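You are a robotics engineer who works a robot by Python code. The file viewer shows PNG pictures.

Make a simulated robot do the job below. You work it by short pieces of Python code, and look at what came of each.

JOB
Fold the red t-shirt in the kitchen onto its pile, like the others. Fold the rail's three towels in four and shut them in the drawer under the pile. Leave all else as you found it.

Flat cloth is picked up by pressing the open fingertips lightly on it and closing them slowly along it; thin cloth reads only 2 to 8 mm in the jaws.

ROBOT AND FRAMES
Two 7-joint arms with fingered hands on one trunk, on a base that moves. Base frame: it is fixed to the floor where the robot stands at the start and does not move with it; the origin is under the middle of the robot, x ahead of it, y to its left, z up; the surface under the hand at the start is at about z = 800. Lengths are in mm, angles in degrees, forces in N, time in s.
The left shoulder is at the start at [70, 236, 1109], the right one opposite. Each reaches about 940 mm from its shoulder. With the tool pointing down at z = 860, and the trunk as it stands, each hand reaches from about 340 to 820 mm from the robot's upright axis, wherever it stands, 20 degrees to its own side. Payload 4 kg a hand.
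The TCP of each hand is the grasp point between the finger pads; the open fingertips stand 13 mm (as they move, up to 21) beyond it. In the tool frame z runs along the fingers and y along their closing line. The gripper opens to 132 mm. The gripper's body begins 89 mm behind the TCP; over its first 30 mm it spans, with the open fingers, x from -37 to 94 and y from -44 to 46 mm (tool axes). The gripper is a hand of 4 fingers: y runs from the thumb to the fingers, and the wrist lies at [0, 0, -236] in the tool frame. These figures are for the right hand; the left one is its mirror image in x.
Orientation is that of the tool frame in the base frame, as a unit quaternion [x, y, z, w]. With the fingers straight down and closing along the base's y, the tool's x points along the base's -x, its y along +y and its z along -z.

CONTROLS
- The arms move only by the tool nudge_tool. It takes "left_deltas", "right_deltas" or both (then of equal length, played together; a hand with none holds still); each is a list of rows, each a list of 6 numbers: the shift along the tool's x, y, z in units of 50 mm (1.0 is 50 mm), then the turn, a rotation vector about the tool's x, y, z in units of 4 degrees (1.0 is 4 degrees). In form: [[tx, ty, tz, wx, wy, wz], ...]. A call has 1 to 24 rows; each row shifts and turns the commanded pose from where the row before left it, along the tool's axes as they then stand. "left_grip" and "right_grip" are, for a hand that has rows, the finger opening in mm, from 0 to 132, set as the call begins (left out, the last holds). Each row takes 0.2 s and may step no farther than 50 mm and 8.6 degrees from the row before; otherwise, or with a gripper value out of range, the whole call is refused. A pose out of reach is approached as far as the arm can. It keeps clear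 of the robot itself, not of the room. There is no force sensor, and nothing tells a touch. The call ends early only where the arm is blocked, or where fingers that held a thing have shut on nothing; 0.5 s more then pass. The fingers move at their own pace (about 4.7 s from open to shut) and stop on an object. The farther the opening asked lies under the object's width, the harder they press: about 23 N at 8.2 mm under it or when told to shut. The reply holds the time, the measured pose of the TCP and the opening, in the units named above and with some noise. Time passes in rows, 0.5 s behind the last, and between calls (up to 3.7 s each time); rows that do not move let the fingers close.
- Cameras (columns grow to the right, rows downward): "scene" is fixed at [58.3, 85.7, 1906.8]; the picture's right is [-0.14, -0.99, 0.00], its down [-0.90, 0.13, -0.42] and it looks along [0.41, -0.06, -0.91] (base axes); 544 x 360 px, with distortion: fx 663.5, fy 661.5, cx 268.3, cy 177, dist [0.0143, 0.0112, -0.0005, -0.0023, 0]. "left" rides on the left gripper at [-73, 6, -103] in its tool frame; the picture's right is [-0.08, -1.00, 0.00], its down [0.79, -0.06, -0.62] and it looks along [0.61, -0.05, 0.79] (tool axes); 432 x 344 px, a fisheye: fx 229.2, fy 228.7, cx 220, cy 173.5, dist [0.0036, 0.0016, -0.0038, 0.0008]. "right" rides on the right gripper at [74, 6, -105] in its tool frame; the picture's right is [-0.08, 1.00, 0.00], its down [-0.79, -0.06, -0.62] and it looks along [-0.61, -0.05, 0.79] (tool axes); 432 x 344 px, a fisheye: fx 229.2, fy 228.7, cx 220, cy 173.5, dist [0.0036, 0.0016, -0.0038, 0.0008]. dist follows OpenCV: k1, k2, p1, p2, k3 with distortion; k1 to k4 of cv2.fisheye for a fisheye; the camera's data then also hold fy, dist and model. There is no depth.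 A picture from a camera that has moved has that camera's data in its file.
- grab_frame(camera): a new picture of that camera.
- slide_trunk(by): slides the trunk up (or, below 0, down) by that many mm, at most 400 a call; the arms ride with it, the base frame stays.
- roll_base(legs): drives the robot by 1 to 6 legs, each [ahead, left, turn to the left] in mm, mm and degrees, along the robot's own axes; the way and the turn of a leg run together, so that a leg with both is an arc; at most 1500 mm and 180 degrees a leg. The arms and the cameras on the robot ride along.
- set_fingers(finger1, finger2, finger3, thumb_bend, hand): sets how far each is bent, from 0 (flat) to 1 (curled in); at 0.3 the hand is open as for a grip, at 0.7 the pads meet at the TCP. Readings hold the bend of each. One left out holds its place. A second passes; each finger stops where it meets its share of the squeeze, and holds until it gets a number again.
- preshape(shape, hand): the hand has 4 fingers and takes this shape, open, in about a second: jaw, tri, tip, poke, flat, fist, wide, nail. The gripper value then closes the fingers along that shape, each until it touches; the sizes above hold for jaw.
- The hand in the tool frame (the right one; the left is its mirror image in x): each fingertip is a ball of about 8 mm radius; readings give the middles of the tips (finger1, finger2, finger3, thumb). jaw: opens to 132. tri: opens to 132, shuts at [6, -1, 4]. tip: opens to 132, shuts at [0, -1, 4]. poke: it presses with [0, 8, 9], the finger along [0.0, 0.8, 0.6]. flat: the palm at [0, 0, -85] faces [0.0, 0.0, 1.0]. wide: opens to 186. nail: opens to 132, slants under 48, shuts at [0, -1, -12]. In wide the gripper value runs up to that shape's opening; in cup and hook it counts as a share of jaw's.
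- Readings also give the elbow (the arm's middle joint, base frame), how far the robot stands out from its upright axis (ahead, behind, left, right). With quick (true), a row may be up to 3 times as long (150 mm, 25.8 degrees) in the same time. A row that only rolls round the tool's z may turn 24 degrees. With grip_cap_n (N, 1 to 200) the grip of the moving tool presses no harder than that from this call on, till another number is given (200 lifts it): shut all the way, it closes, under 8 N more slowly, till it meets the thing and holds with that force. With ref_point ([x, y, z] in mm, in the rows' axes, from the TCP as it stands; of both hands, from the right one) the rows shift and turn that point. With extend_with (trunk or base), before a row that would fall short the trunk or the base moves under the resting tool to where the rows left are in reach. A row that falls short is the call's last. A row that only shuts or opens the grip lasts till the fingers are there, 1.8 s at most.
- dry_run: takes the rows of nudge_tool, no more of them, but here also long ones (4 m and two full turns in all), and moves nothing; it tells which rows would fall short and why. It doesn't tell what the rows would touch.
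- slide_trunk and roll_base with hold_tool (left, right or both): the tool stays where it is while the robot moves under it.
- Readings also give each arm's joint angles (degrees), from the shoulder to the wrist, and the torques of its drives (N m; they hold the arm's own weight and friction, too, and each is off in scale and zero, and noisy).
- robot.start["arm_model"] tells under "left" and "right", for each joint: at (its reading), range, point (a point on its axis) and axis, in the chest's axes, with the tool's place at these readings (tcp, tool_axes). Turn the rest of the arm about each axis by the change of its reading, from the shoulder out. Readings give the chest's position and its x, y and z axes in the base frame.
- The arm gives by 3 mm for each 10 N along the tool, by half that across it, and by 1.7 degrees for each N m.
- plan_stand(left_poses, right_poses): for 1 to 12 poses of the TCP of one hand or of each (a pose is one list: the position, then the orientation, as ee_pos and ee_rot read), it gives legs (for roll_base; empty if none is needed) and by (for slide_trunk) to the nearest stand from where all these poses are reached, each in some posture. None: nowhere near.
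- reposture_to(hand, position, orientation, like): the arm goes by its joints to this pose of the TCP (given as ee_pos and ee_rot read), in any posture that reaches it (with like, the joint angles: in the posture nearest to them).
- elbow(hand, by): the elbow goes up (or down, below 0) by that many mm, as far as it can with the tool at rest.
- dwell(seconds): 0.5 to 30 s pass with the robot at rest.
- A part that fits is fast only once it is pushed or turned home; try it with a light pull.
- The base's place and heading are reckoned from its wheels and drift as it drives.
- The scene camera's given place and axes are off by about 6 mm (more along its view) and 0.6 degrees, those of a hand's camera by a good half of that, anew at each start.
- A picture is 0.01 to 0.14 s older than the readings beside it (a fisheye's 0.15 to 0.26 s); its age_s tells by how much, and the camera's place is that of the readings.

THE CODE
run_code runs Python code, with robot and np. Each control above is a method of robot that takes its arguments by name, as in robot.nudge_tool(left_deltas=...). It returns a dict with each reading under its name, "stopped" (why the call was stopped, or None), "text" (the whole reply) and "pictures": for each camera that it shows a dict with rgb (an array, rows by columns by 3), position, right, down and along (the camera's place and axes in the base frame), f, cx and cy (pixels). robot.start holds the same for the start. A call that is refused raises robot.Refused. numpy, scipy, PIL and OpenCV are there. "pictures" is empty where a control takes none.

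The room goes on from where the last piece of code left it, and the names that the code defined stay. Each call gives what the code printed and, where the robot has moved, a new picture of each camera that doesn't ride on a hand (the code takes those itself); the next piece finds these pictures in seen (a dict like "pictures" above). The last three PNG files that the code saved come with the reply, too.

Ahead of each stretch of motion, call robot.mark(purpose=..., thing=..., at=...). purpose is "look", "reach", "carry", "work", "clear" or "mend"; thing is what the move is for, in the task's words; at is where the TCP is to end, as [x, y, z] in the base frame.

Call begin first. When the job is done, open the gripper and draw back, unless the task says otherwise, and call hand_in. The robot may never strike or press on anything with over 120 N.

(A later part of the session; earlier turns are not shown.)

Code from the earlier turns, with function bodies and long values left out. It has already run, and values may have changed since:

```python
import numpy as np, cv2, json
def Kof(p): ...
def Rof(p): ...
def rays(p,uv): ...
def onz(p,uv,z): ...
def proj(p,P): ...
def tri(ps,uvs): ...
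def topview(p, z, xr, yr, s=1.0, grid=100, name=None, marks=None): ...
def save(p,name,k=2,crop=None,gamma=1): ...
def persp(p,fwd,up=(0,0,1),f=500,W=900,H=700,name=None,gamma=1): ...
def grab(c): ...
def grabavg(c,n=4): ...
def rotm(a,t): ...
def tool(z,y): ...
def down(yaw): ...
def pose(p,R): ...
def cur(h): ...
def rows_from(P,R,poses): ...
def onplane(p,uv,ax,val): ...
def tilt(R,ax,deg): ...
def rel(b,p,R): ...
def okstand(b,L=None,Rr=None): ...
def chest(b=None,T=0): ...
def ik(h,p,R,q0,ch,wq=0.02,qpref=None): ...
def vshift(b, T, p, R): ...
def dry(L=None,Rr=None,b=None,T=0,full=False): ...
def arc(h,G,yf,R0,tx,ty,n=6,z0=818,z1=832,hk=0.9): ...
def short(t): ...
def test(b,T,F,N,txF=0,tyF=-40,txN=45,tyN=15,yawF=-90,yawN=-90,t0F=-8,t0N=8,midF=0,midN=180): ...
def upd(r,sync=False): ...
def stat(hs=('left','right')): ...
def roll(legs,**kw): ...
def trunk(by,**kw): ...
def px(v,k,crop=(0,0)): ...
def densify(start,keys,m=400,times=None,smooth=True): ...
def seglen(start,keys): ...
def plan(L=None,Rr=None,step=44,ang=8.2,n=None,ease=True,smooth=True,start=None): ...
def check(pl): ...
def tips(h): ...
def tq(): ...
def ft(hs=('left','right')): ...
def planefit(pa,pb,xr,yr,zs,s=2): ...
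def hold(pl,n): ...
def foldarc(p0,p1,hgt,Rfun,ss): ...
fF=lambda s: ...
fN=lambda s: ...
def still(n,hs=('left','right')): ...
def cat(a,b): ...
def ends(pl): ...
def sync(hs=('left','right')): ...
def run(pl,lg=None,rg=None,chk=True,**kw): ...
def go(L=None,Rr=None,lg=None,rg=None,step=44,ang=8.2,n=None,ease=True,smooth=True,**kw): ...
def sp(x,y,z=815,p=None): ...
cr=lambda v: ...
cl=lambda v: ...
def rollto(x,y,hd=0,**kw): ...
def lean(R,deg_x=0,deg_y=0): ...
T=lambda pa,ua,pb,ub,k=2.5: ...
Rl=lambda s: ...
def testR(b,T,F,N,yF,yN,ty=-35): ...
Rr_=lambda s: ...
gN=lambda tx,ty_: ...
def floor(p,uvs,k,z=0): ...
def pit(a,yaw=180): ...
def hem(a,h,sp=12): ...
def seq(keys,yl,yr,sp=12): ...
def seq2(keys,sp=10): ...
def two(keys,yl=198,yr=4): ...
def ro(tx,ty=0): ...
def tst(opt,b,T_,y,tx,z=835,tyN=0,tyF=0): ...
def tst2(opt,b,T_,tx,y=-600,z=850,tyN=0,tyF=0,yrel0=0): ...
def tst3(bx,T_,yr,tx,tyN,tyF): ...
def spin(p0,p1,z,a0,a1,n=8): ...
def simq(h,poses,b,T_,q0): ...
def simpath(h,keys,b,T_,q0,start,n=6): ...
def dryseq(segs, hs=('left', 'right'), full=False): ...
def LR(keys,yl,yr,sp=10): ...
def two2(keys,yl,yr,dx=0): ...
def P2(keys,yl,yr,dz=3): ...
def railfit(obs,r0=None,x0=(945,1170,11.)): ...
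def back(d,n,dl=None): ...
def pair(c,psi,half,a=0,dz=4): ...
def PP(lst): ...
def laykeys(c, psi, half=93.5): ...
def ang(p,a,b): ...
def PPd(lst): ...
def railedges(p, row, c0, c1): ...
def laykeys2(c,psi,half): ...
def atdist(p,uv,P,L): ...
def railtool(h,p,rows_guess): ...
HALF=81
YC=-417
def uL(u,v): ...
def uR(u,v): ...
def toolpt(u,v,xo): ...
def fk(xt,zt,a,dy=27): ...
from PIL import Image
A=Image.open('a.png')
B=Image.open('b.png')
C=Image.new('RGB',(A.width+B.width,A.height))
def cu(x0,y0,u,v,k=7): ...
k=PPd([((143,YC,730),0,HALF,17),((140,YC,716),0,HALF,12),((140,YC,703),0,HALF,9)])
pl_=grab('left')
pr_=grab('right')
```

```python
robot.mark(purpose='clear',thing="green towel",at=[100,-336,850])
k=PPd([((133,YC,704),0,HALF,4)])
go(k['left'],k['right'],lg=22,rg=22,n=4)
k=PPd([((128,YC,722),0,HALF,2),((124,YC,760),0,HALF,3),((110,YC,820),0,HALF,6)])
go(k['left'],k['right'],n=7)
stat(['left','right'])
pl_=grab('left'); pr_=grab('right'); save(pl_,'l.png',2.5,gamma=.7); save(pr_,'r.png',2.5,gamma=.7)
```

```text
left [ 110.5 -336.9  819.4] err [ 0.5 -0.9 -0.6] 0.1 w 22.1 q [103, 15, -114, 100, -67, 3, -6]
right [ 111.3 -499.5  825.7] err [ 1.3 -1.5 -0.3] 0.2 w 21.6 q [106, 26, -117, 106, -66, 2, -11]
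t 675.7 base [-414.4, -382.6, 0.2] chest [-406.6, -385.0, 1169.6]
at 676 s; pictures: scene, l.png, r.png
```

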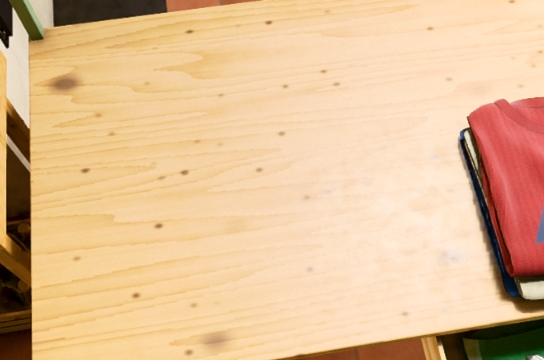

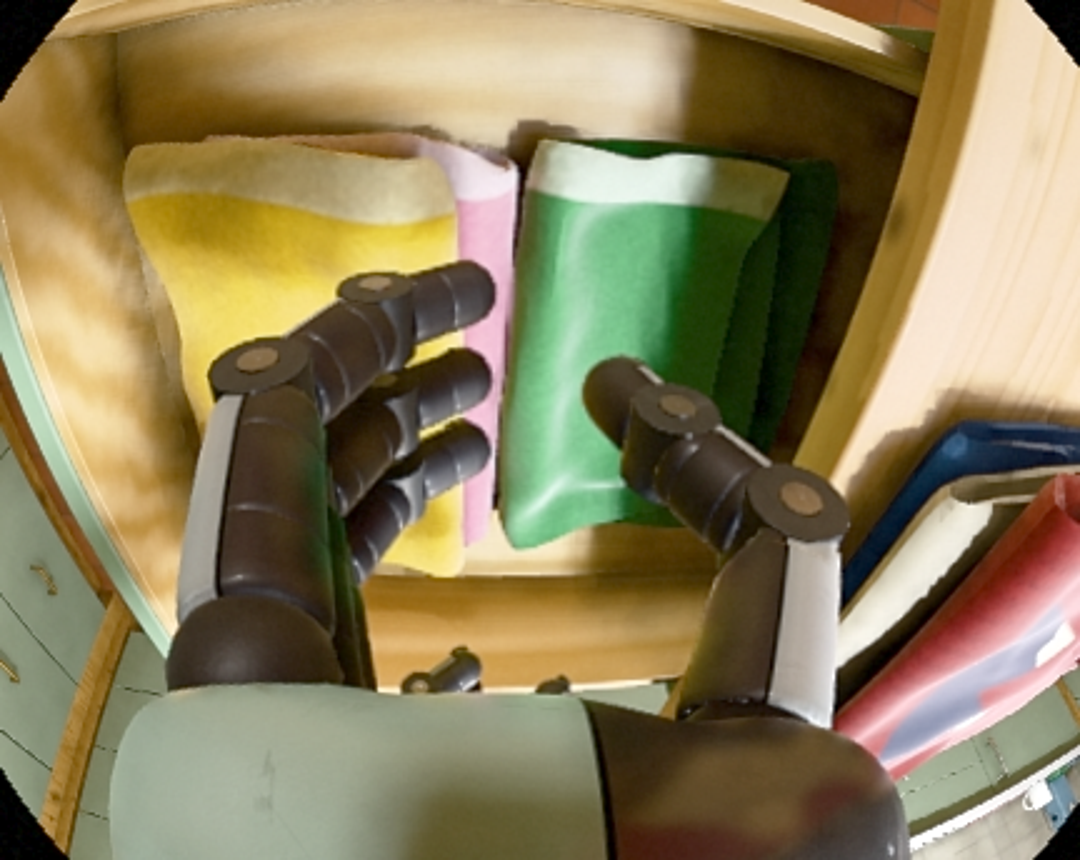

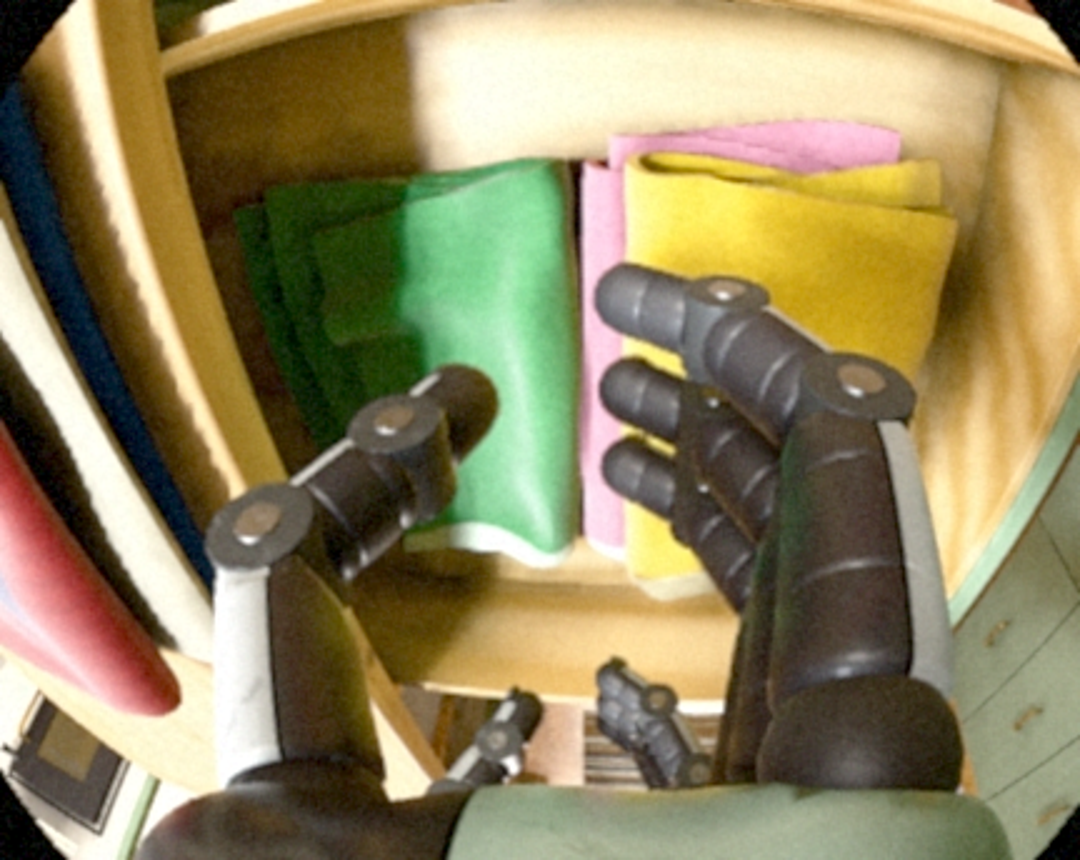

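```python
pl_=grabavg('left',8); pr_=grabavg('right',8)
def gam(p,g):
    q=dict(p); q['rgb']=(255*(p['rgb']/255.)**g).astype(np.uint8); return q
topview(gam(pl_,.5),685,(80,320),(-580,-260),s=3,grid=50,name='l.png')
topview(gam(pr_,.5),692,(80,320),(-580,-260),s=3,grid=50,name='r.png')
save(pl_,'a.png',6,crop=(190,40,345,230),gamma=0.5); save(pr_,'b.png',6,crop=(85,45,240,235),gamma=0.5)
A=Image.open('a.png');B=Image.open('b.png');C=Image.new('RGB',(A.width+B.width,A.height));C.paste(A,(0,0));C.paste(B,(A.width,0))
topview(gam(pl_,.5),685,(80,320),(-580,-260),s=3,grid=50,name='l.png')
topview(gam(pr_,.5),692,(80,320),(-580,-260),s=3,grid=50,name='r.png');C.save('c.png')
```

```text
at 676 s; pictures: l.png, r.png, c.png
```

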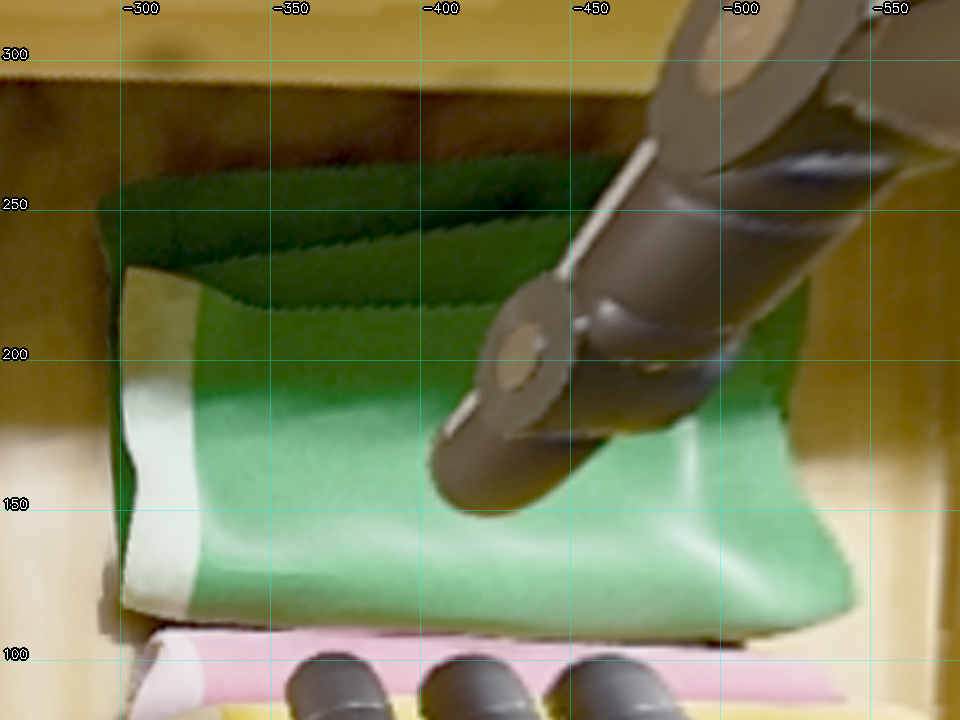

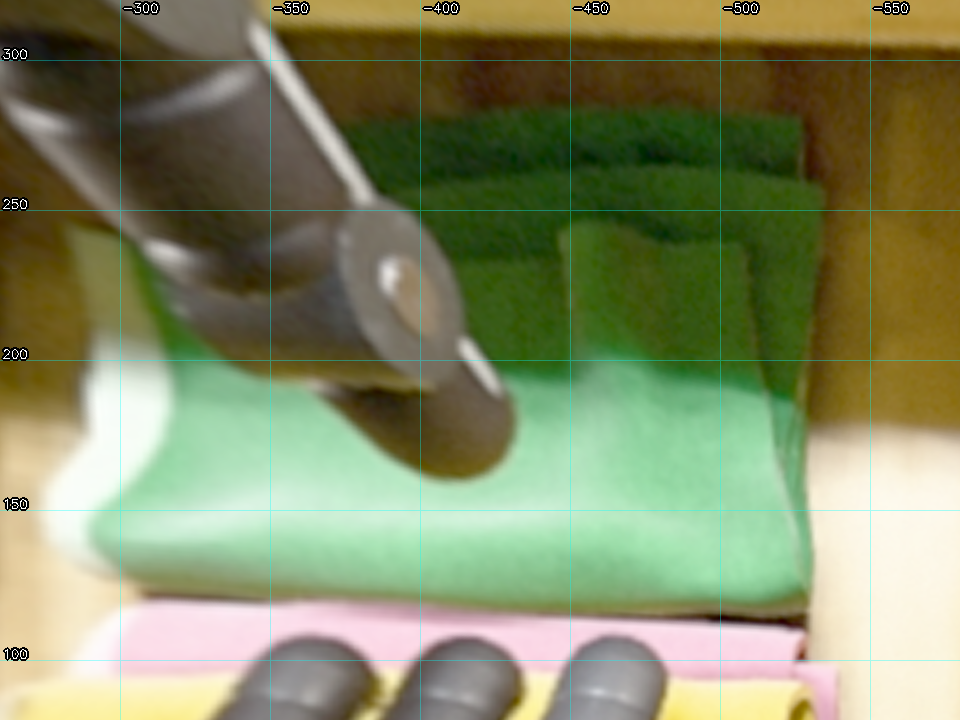

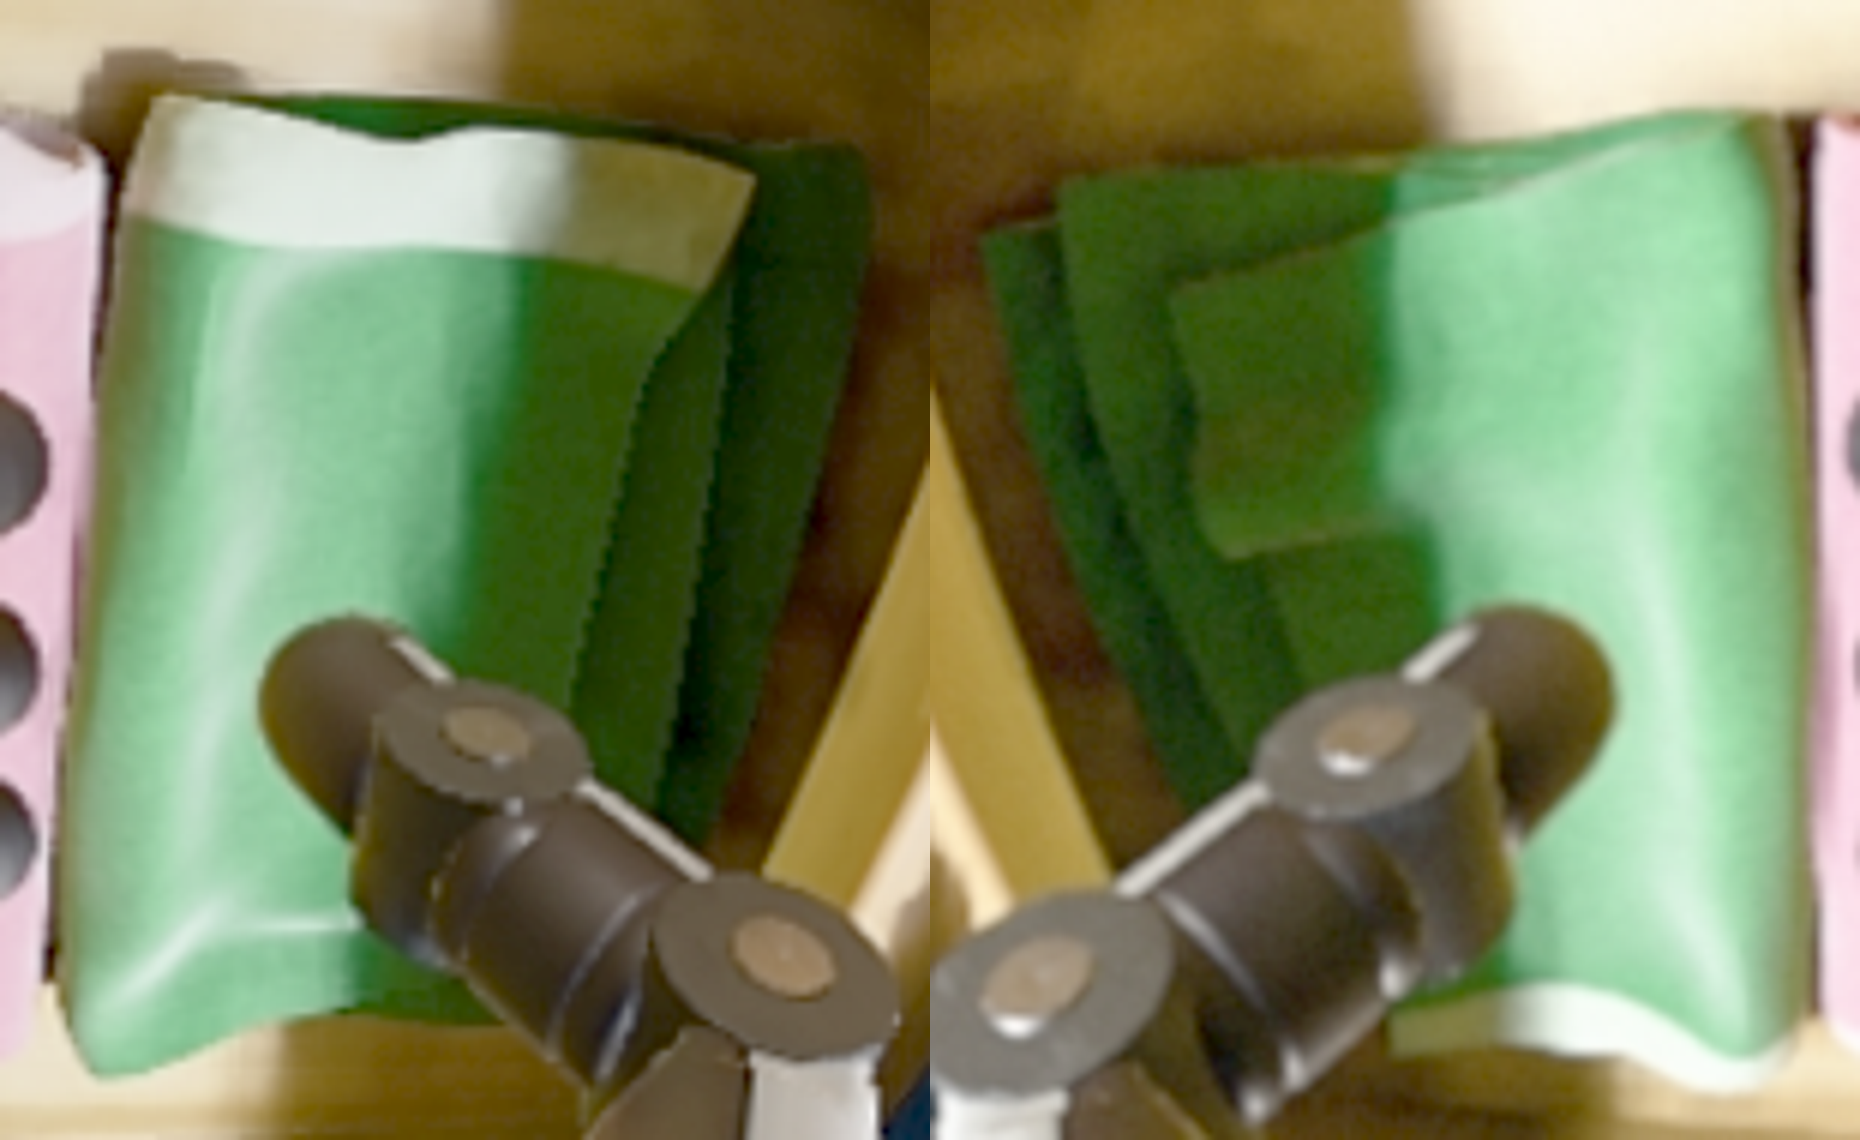

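```python
def fake(h,p,a):
    src=pl_ if h=='left' else pr_
    p0,R0=cur(h); R1=np.array(pit(a)); M=R1@R0.T
    q=dict(src); q['position']=np.array(p)+M@(np.array(src['position'])-p0)
    for k_ in ('right','down','along'): q[k_]=M@np.array(src[k_])
    return q
obs={'left':[(fake('left',(110.5,-336.9,819.4),6),[(917,95),(870,280),(800,455)],[(978,95),(915,290),(835,475)]),
 (fake('left',(150.1,-337,742),22),[(950,90),(885,310),(812,478)],[(1042,110),(950,380),(826,615)]),
 (fake('left',(189.9,-336.7,711.5),26),[(985,90),(925,300),(850,470)],[(1078,280),(970,480),(850,665)]),
 (fake('left',(70.9,-325.1,889.7),4),[(897,115),(850,285),(785,445)],[(940,115),(885,300),(812,470)])],
 'right':[(fake('right',(111.3,-499.5,825.7),6),[(163,80),(210,290),(285,475)],[(105,80),(160,300),(250,490)]),
 (fake('right',(151.8,-499,747.7),22),[(120,68),(170,290),(258,495)],[(5,100),(95,370),(235,605)]),
 (fake('right',(190,-498.9,716.3),26),[(62,72),(115,290),(205,490)],[(2,412),(90,560),(195,685)]),
 (fake('right',(70.8,-510.9,895.4),4),[(190,100),(230,290),(290,460)],[(150,100),(195,300),(275,482)])]}
for h in obs:
  for j,nm in ((1,'lower'),(2,'upper')):
    A=[];b=[]
    for o in obs[h]:
        c=np.array(o[0]['position'])
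        for u in o[j]:
            P=np.ravel(onplane(o[0],px(u,2.5),0,240.)); d=P-c; n=np.array([d[2],-d[0]]); n/=np.linalg.norm(n)
            A.append(n); b.append(n@c[[0,2]])
    s=np.linalg.lstsq(np.array(A),np.array(b),rcond=None)[0]; print(h,nm,np.round(s),np.round(np.array(A)@s-b))
```

```text
left lower [228. 763.] [ 0.  2. -0. -0. -0. -1.  0.  0.  0.  1.  1. -3.]
left upper [234. 784.] [ 0. -2. -2. -2. -1.  3. -0. -1.  2.  2.  2. -1.]
right lower [235. 774.] [-3.  1.  1. -2.  0.  1. -1.  0.  1. -4.  2.  5.]
right upper [232. 803.] [-3.  1. -1. -2.  0.  0. -1.  1.  2. -2.  4.  2.]
at 676 s; pictures: none, as the robot has not moved
```

```python
robot.mark(purpose='reach',thing="green towel's top ply",at=[172,-336,700])
def LR(x,z,a,yl=-334,yr=-486,dz=6): return (np.array([x,yl,z],float),pit(a)),(np.array([x,yr,z+dz],float),pit(a))
ks=[LR(150,770,5),LR(170,730,4),LR(172,700,3)]
go([k[0] for k in ks],[k[1] for k in ks],lg=28,rg=28,step=28)
stat(['left','right'])
pl_=grab('left'); pr_=grab('right'); save(pl_,'l.png',2.5,gamma=.6); save(pr_,'r.png',2.5,gamma=.6)
```

```text
left [ 172.3 -334.7  700.6] err [ 0.3 -0.7  0.6] 0.3 w 27.8 q [89, 7, -121, 72, -59, 5, -22]
right [ 172.5 -487.2  706.2] err [ 0.5 -1.2  0.2] 0.2 w 27.3 q [91, 15, -122, 79, -58, 4, -24]
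t 677.5 base [-414.4, -382.6, 0.2] chest [-406.8, -385.0, 1169.7]
at 677 s; pictures: scene, l.png, r.png
```

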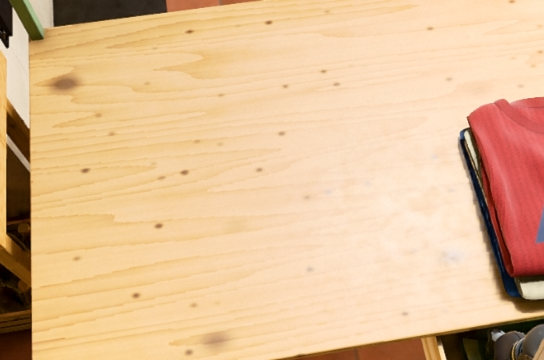

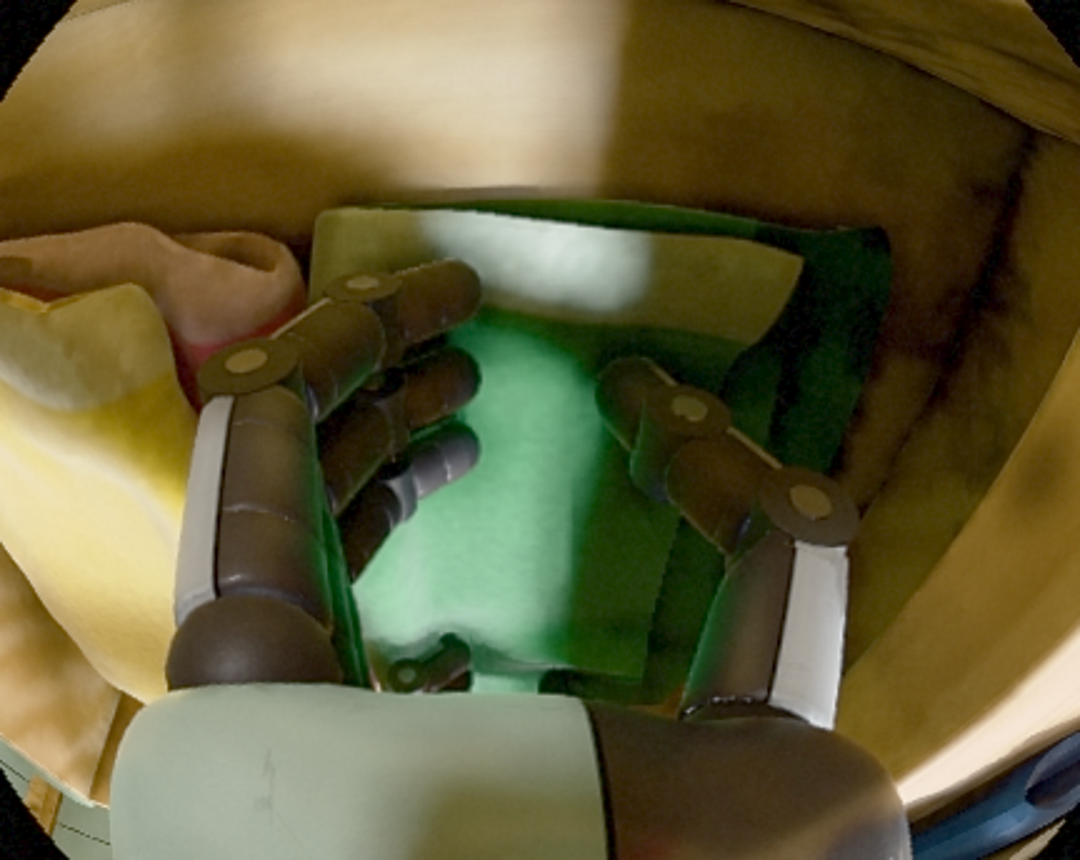

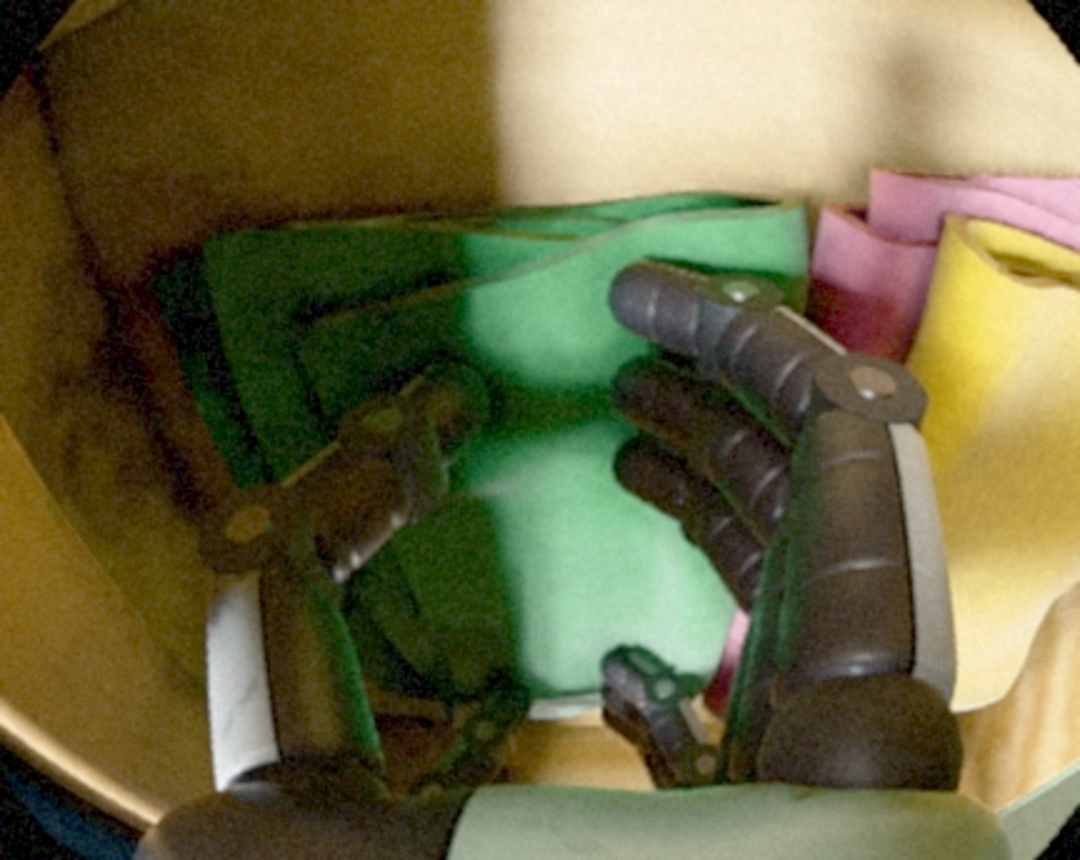

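```python
robot.mark(purpose='work',thing="green towel: draw the top ply back to even the ends",at=[203,-334,710])
k=LR(172,697.5,2,dz=6.5)
go([k[0]],[k[1]],n=1)
stat(['left','right'])
go([k[0]],[k[1]],lg=0,rg=0,n=6)
stat(['left','right'])
pl_=grab('left'); pr_=grab('right'); save(pl_,'l.png',2.5,gamma=.6); save(pr_,'r.png',2.5,gamma=.6)
```

```text
left [ 172.3 -334.8  698.9] err [ 0.3 -0.8  1.4] 0.2 w 28.1 q [89, 6, -121, 71, -59, 7, -23]
right [ 173.  -487.3  704.4] err [ 1.  -1.3  0.4] 0.2 w 27.8 q [91, 14, -122, 77, -58, 6, -25]
t 678.1 base [-414.4, -382.6, 0.2] chest [-406.7, -384.7, 1169.6]
left [ 172.4 -334.9  698.5] err [ 0.4 -0.9  1. ] 0.3 w 0.0 q [89, 6, -121, 71, -59, 7, -23]
right [ 173.2 -486.9  704.6] err [ 1.2 -0.9  0.6] 0.2 w 0.0 q [91, 14, -122, 77, -58, 6, -25]
t 681.4 base [-414.4, -382.6, 0.2] chest [-406.5, -384.9, 1169.6]
at 681 s; pictures: scene, l.png, r.png
```

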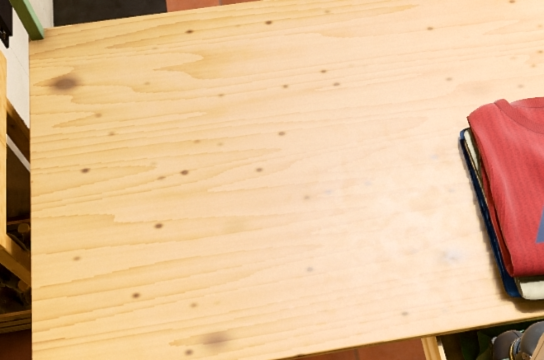

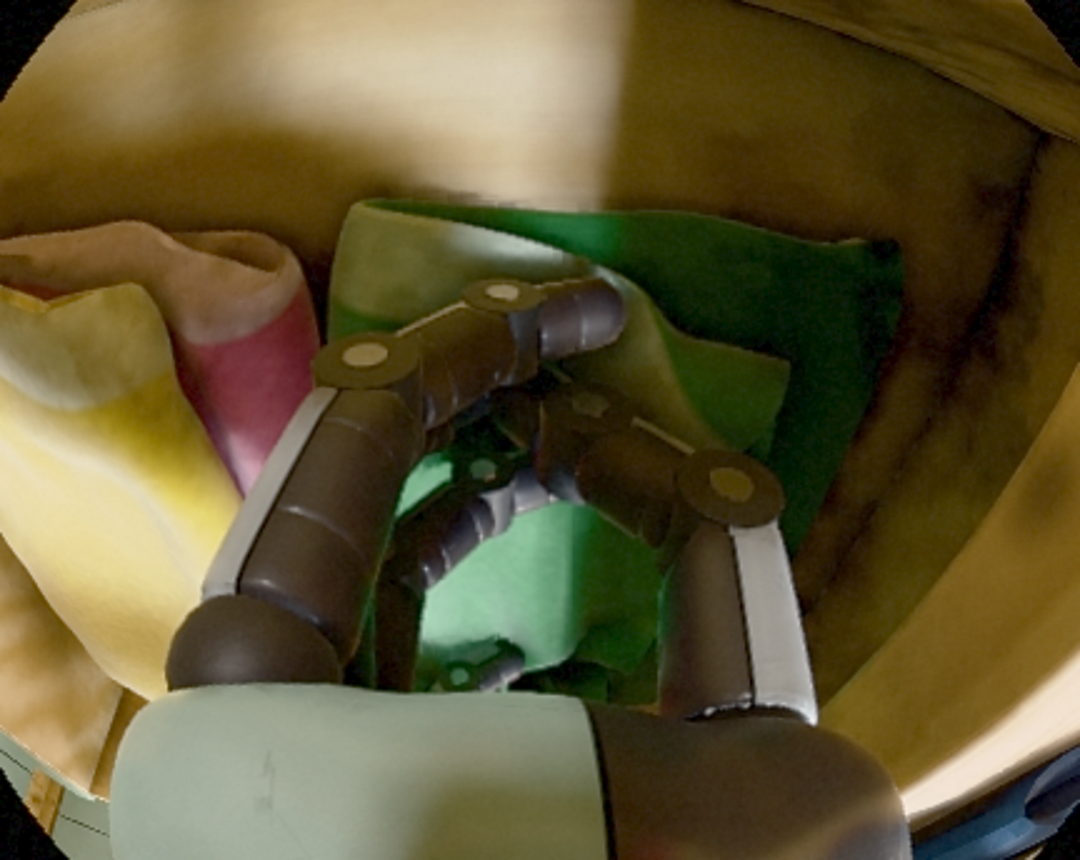

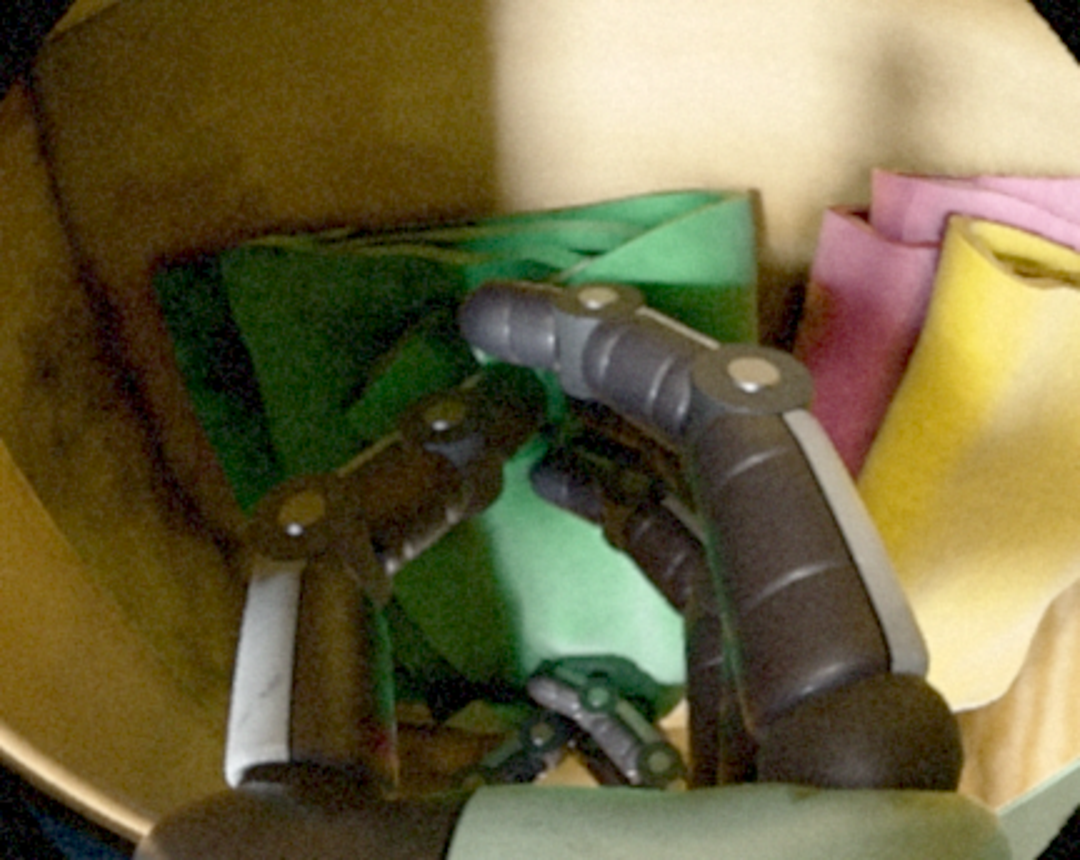

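```python
pl_=grabavg('left',8); pr_=grabavg('right',8)
save(pl_,'l.png',5,crop=(120,70,370,290),gamma=0.45); save(pr_,'r.png',5,crop=(55,70,310,320),gamma=0.45)
for h in ('left','right'):
    p0,R0=cur(h); print(h,np.round((tips(h)-p0)@R0,1))
```

```text
left [[-23.2  -8.9  -0.2]
 [ -0.6  11.8   6.8]
 [ 23.4  -8.1  -0.5]
 [ -0.5   3.   -1.3]]
right [[ 22.9  -8.4  -0.4]
 [ -0.1  11.4   6.1]
 [-23.    0.7   3.8]
 [  0.3  -8.5   4.3]]
at 681 s; pictures: l.png, r.png
```

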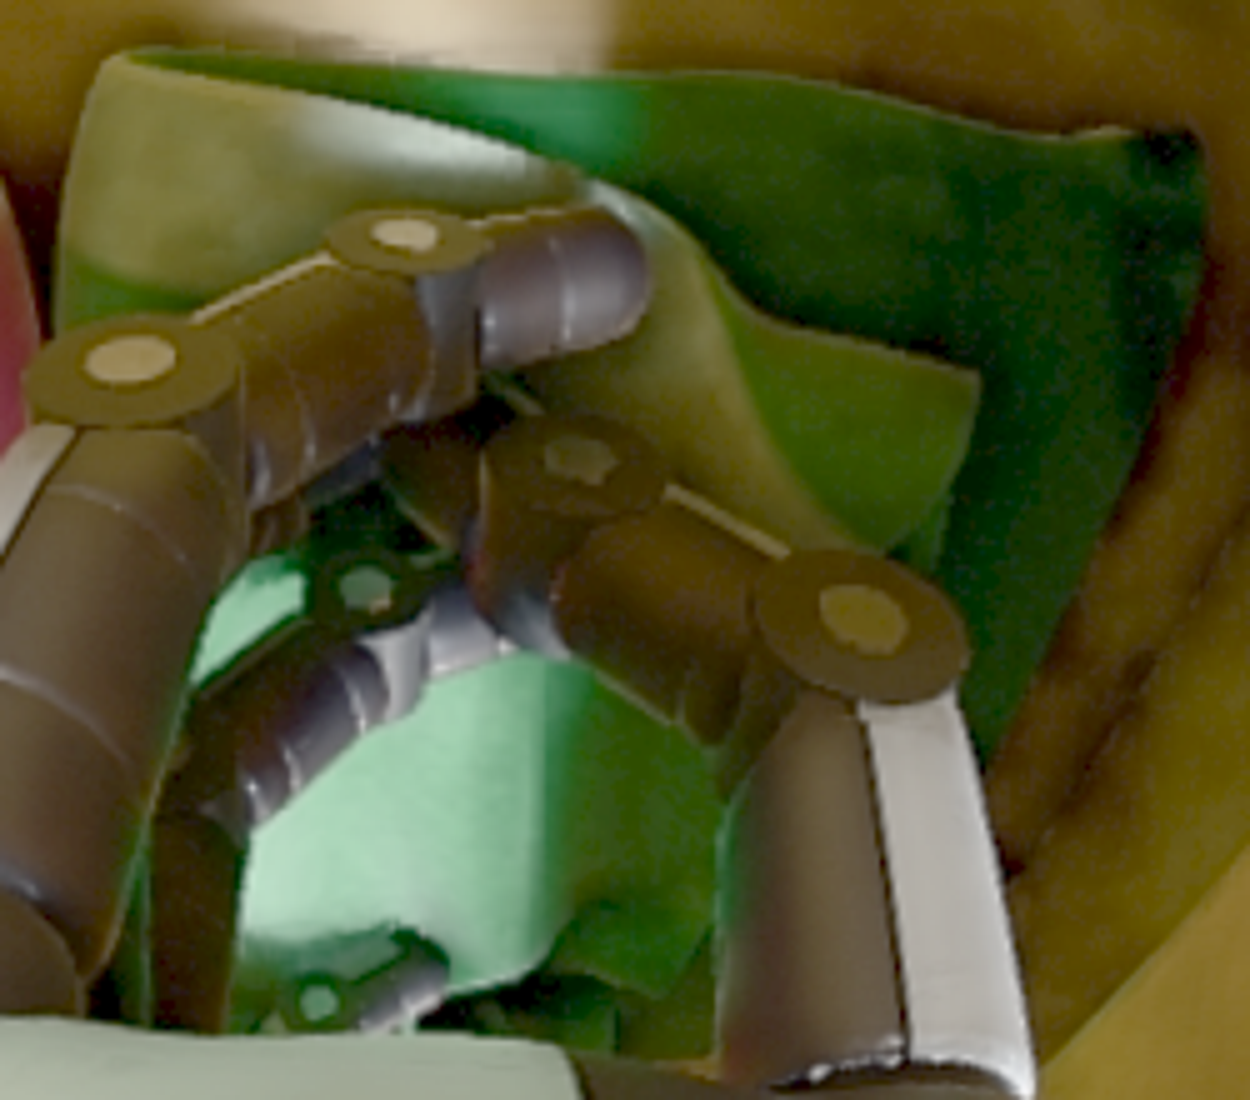

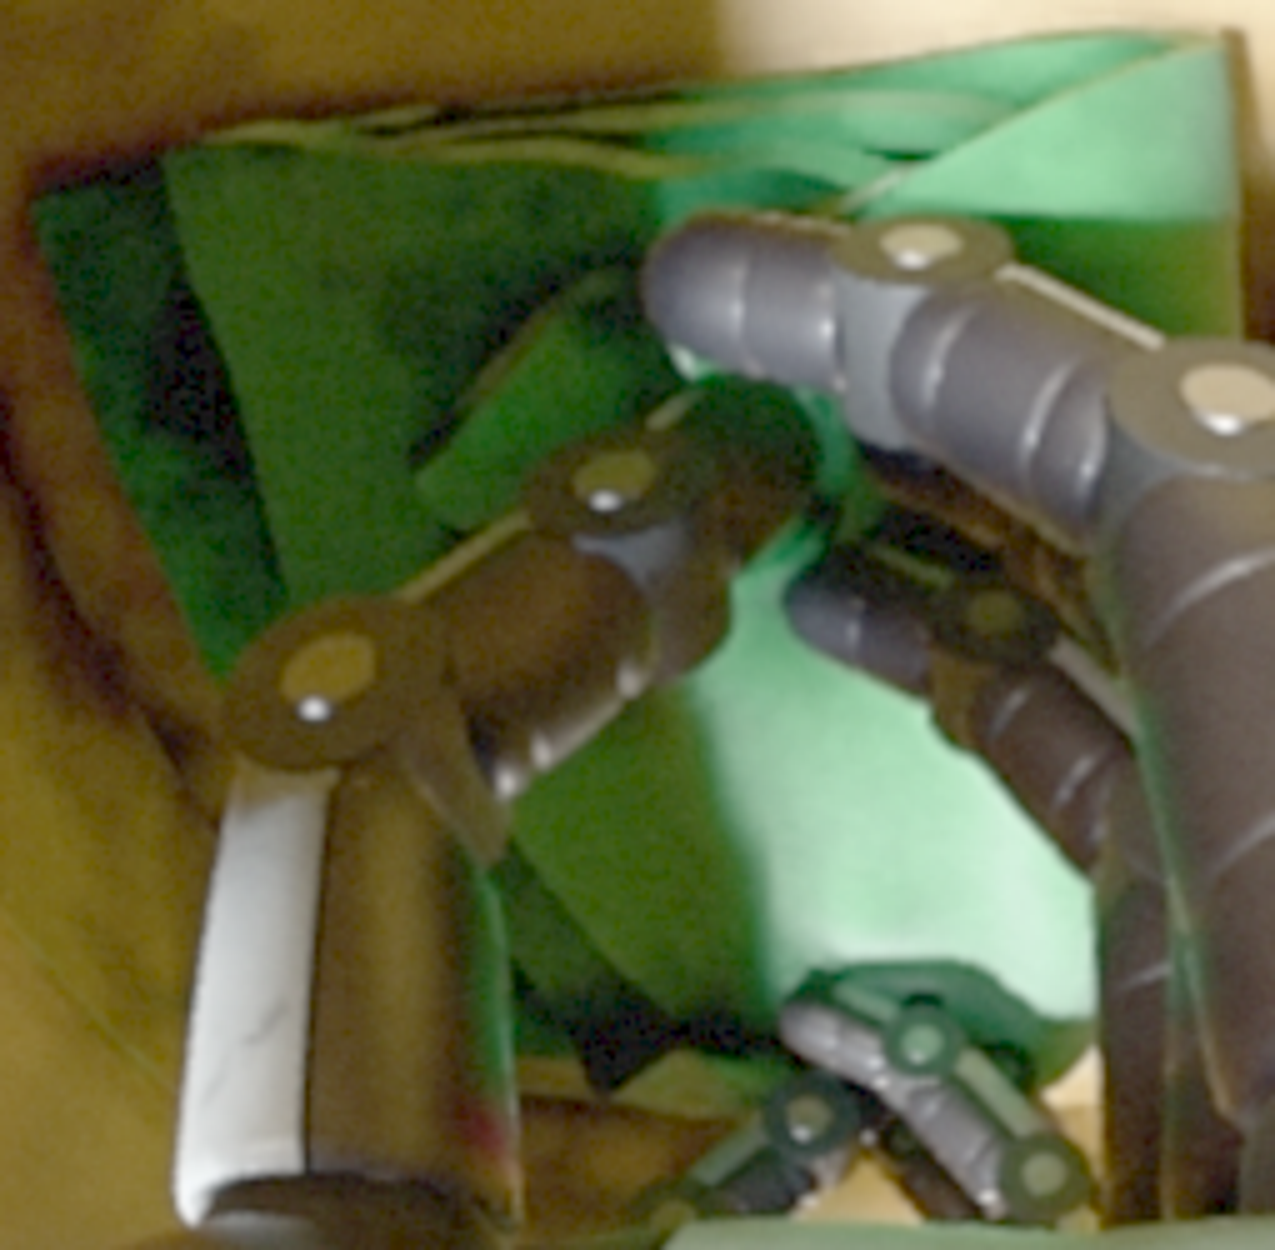

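```python
kr=[(np.array([178,-489,718.]),pit(11)),(np.array([191,-495,722.]),pit(24)),(np.array([199,-499,712.]),pit(31))]
go(None,kr,n=7)
stat(['left','right'])
pl_=grabavg('left',4); pr_=grabavg('right',4); save(pl_,'l.png',2.5,gamma=.55); save(pr_,'r.png',2.5,gamma=.55)
```

```text
left [ 172.3 -335.6  698.6] err [ 0.3 -1.6  1.1] 0.3 w 0.0 q [90, 6, -122, 71, -58, 8, -22]
right [ 199.2 -499.1  712.7] err [ 0.2 -0.1  0.7] 0.3 w 0.0 q [91, 22, -126, 98, -45, -33, -19]
t 683.2 base [-414.4, -382.6, 0.2] chest [-406.8, -385.1, 1169.7]
at 688 s; pictures: scene, l.png, r.png
```

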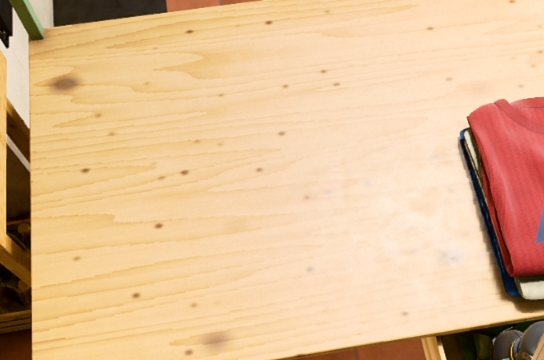

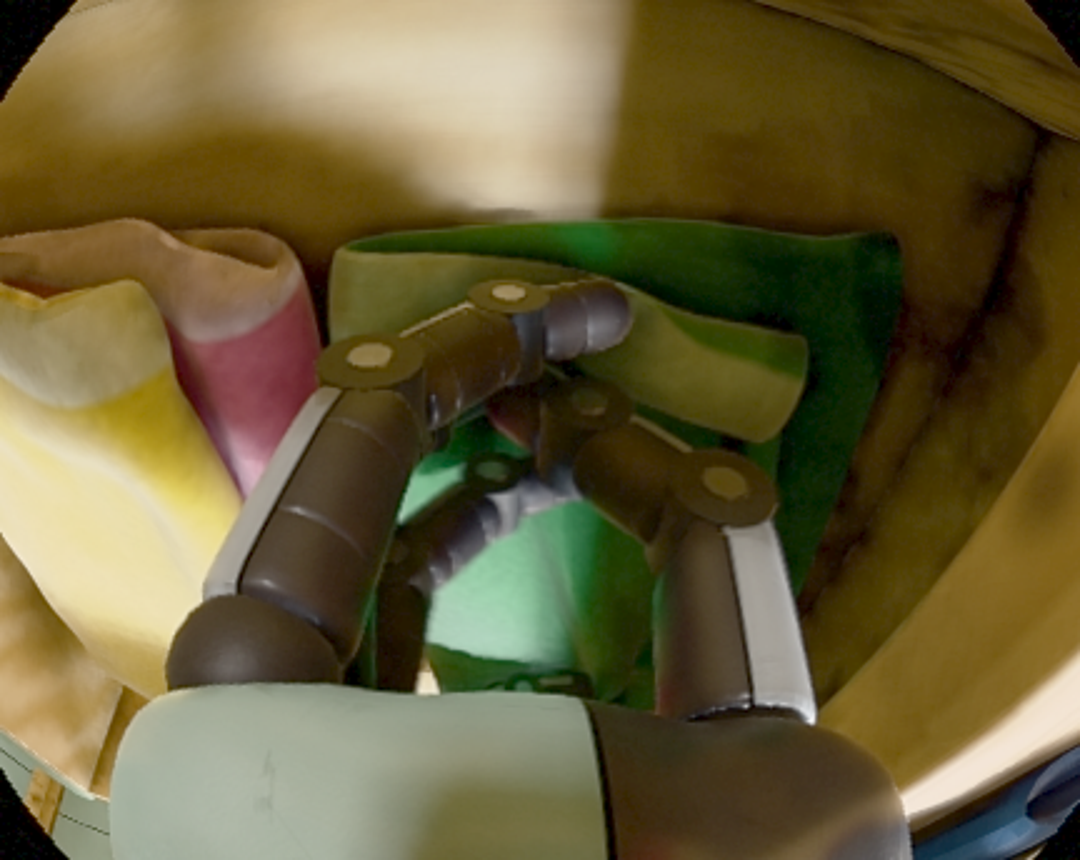

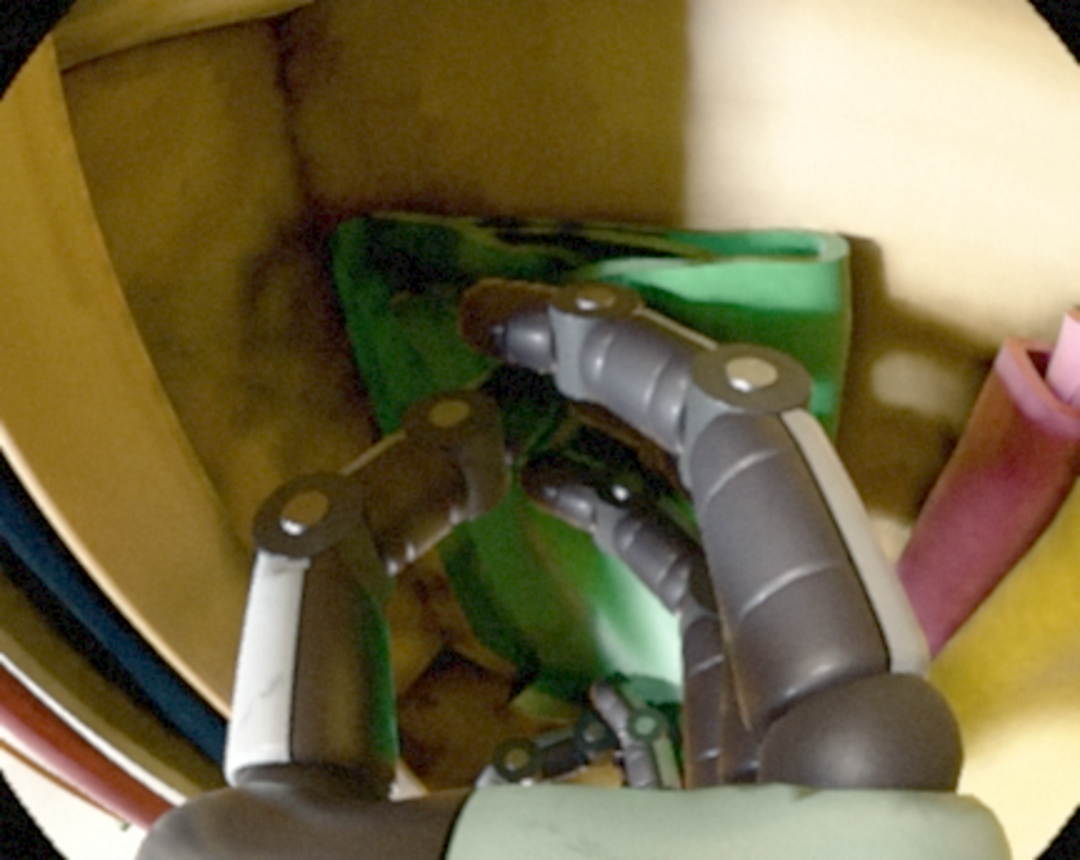

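```python
robot.mark(purpose='clear',thing="green towel",at=[105,-334,825])
go([(np.array([176,-332,703.]),pit(4))],[(np.array([198,-499,717.]),pit(31))],lg=22,rg=22,n=4)
go([(np.array([170,-332,728.]),pit(5)),(np.array([150,-332,770.]),pit(6)),(np.array([105,-330,830.]),pit(8))],
   [(np.array([184,-499,738.]),pit(28)),(np.array([156,-500,778.]),pit(19)),(np.array([105,-503,836.]),pit(8))],n=7)
stat(['left','right'])
pl_=grabavg('left',6); pr_=grabavg('right',6)
save(pl_,'a.png',2.2,gamma=0.6); save(pr_,'b.png',2.2,gamma=0.6)
A=Image.open('a.png');B=Image.open('b.png');C=Image.new('RGB',(A.width+B.width,A.height));C.paste(A,(0,0));C.paste(B,(A.width,0))
topview(gam(pl_,.5),685,(80,320),(-580,-260),s=3,grid=50,name='l.png')
topview(gam(pr_,.5),692,(80,320),(-580,-260),s=3,grid=50,name='r.png');C.save('c.png')
```

```text
left [ 105.  -331.   829.9] err [ 0.  -1.  -0.1] 0.1 w 21.6 q [104, 17, -113, 104, -68, 0, -4]
right [ 106.1 -503.8  835.8] err [ 1.1 -0.8 -0.2] 0.1 w 21.6 q [106, 28, -115, 110, -68, -1, -9]
t 691.5 base [-414.4, -382.6, 0.2] chest [-406.7, -384.9, 1168.6]
at 691 s; pictures: scene, l.png, r.png, c.png
```

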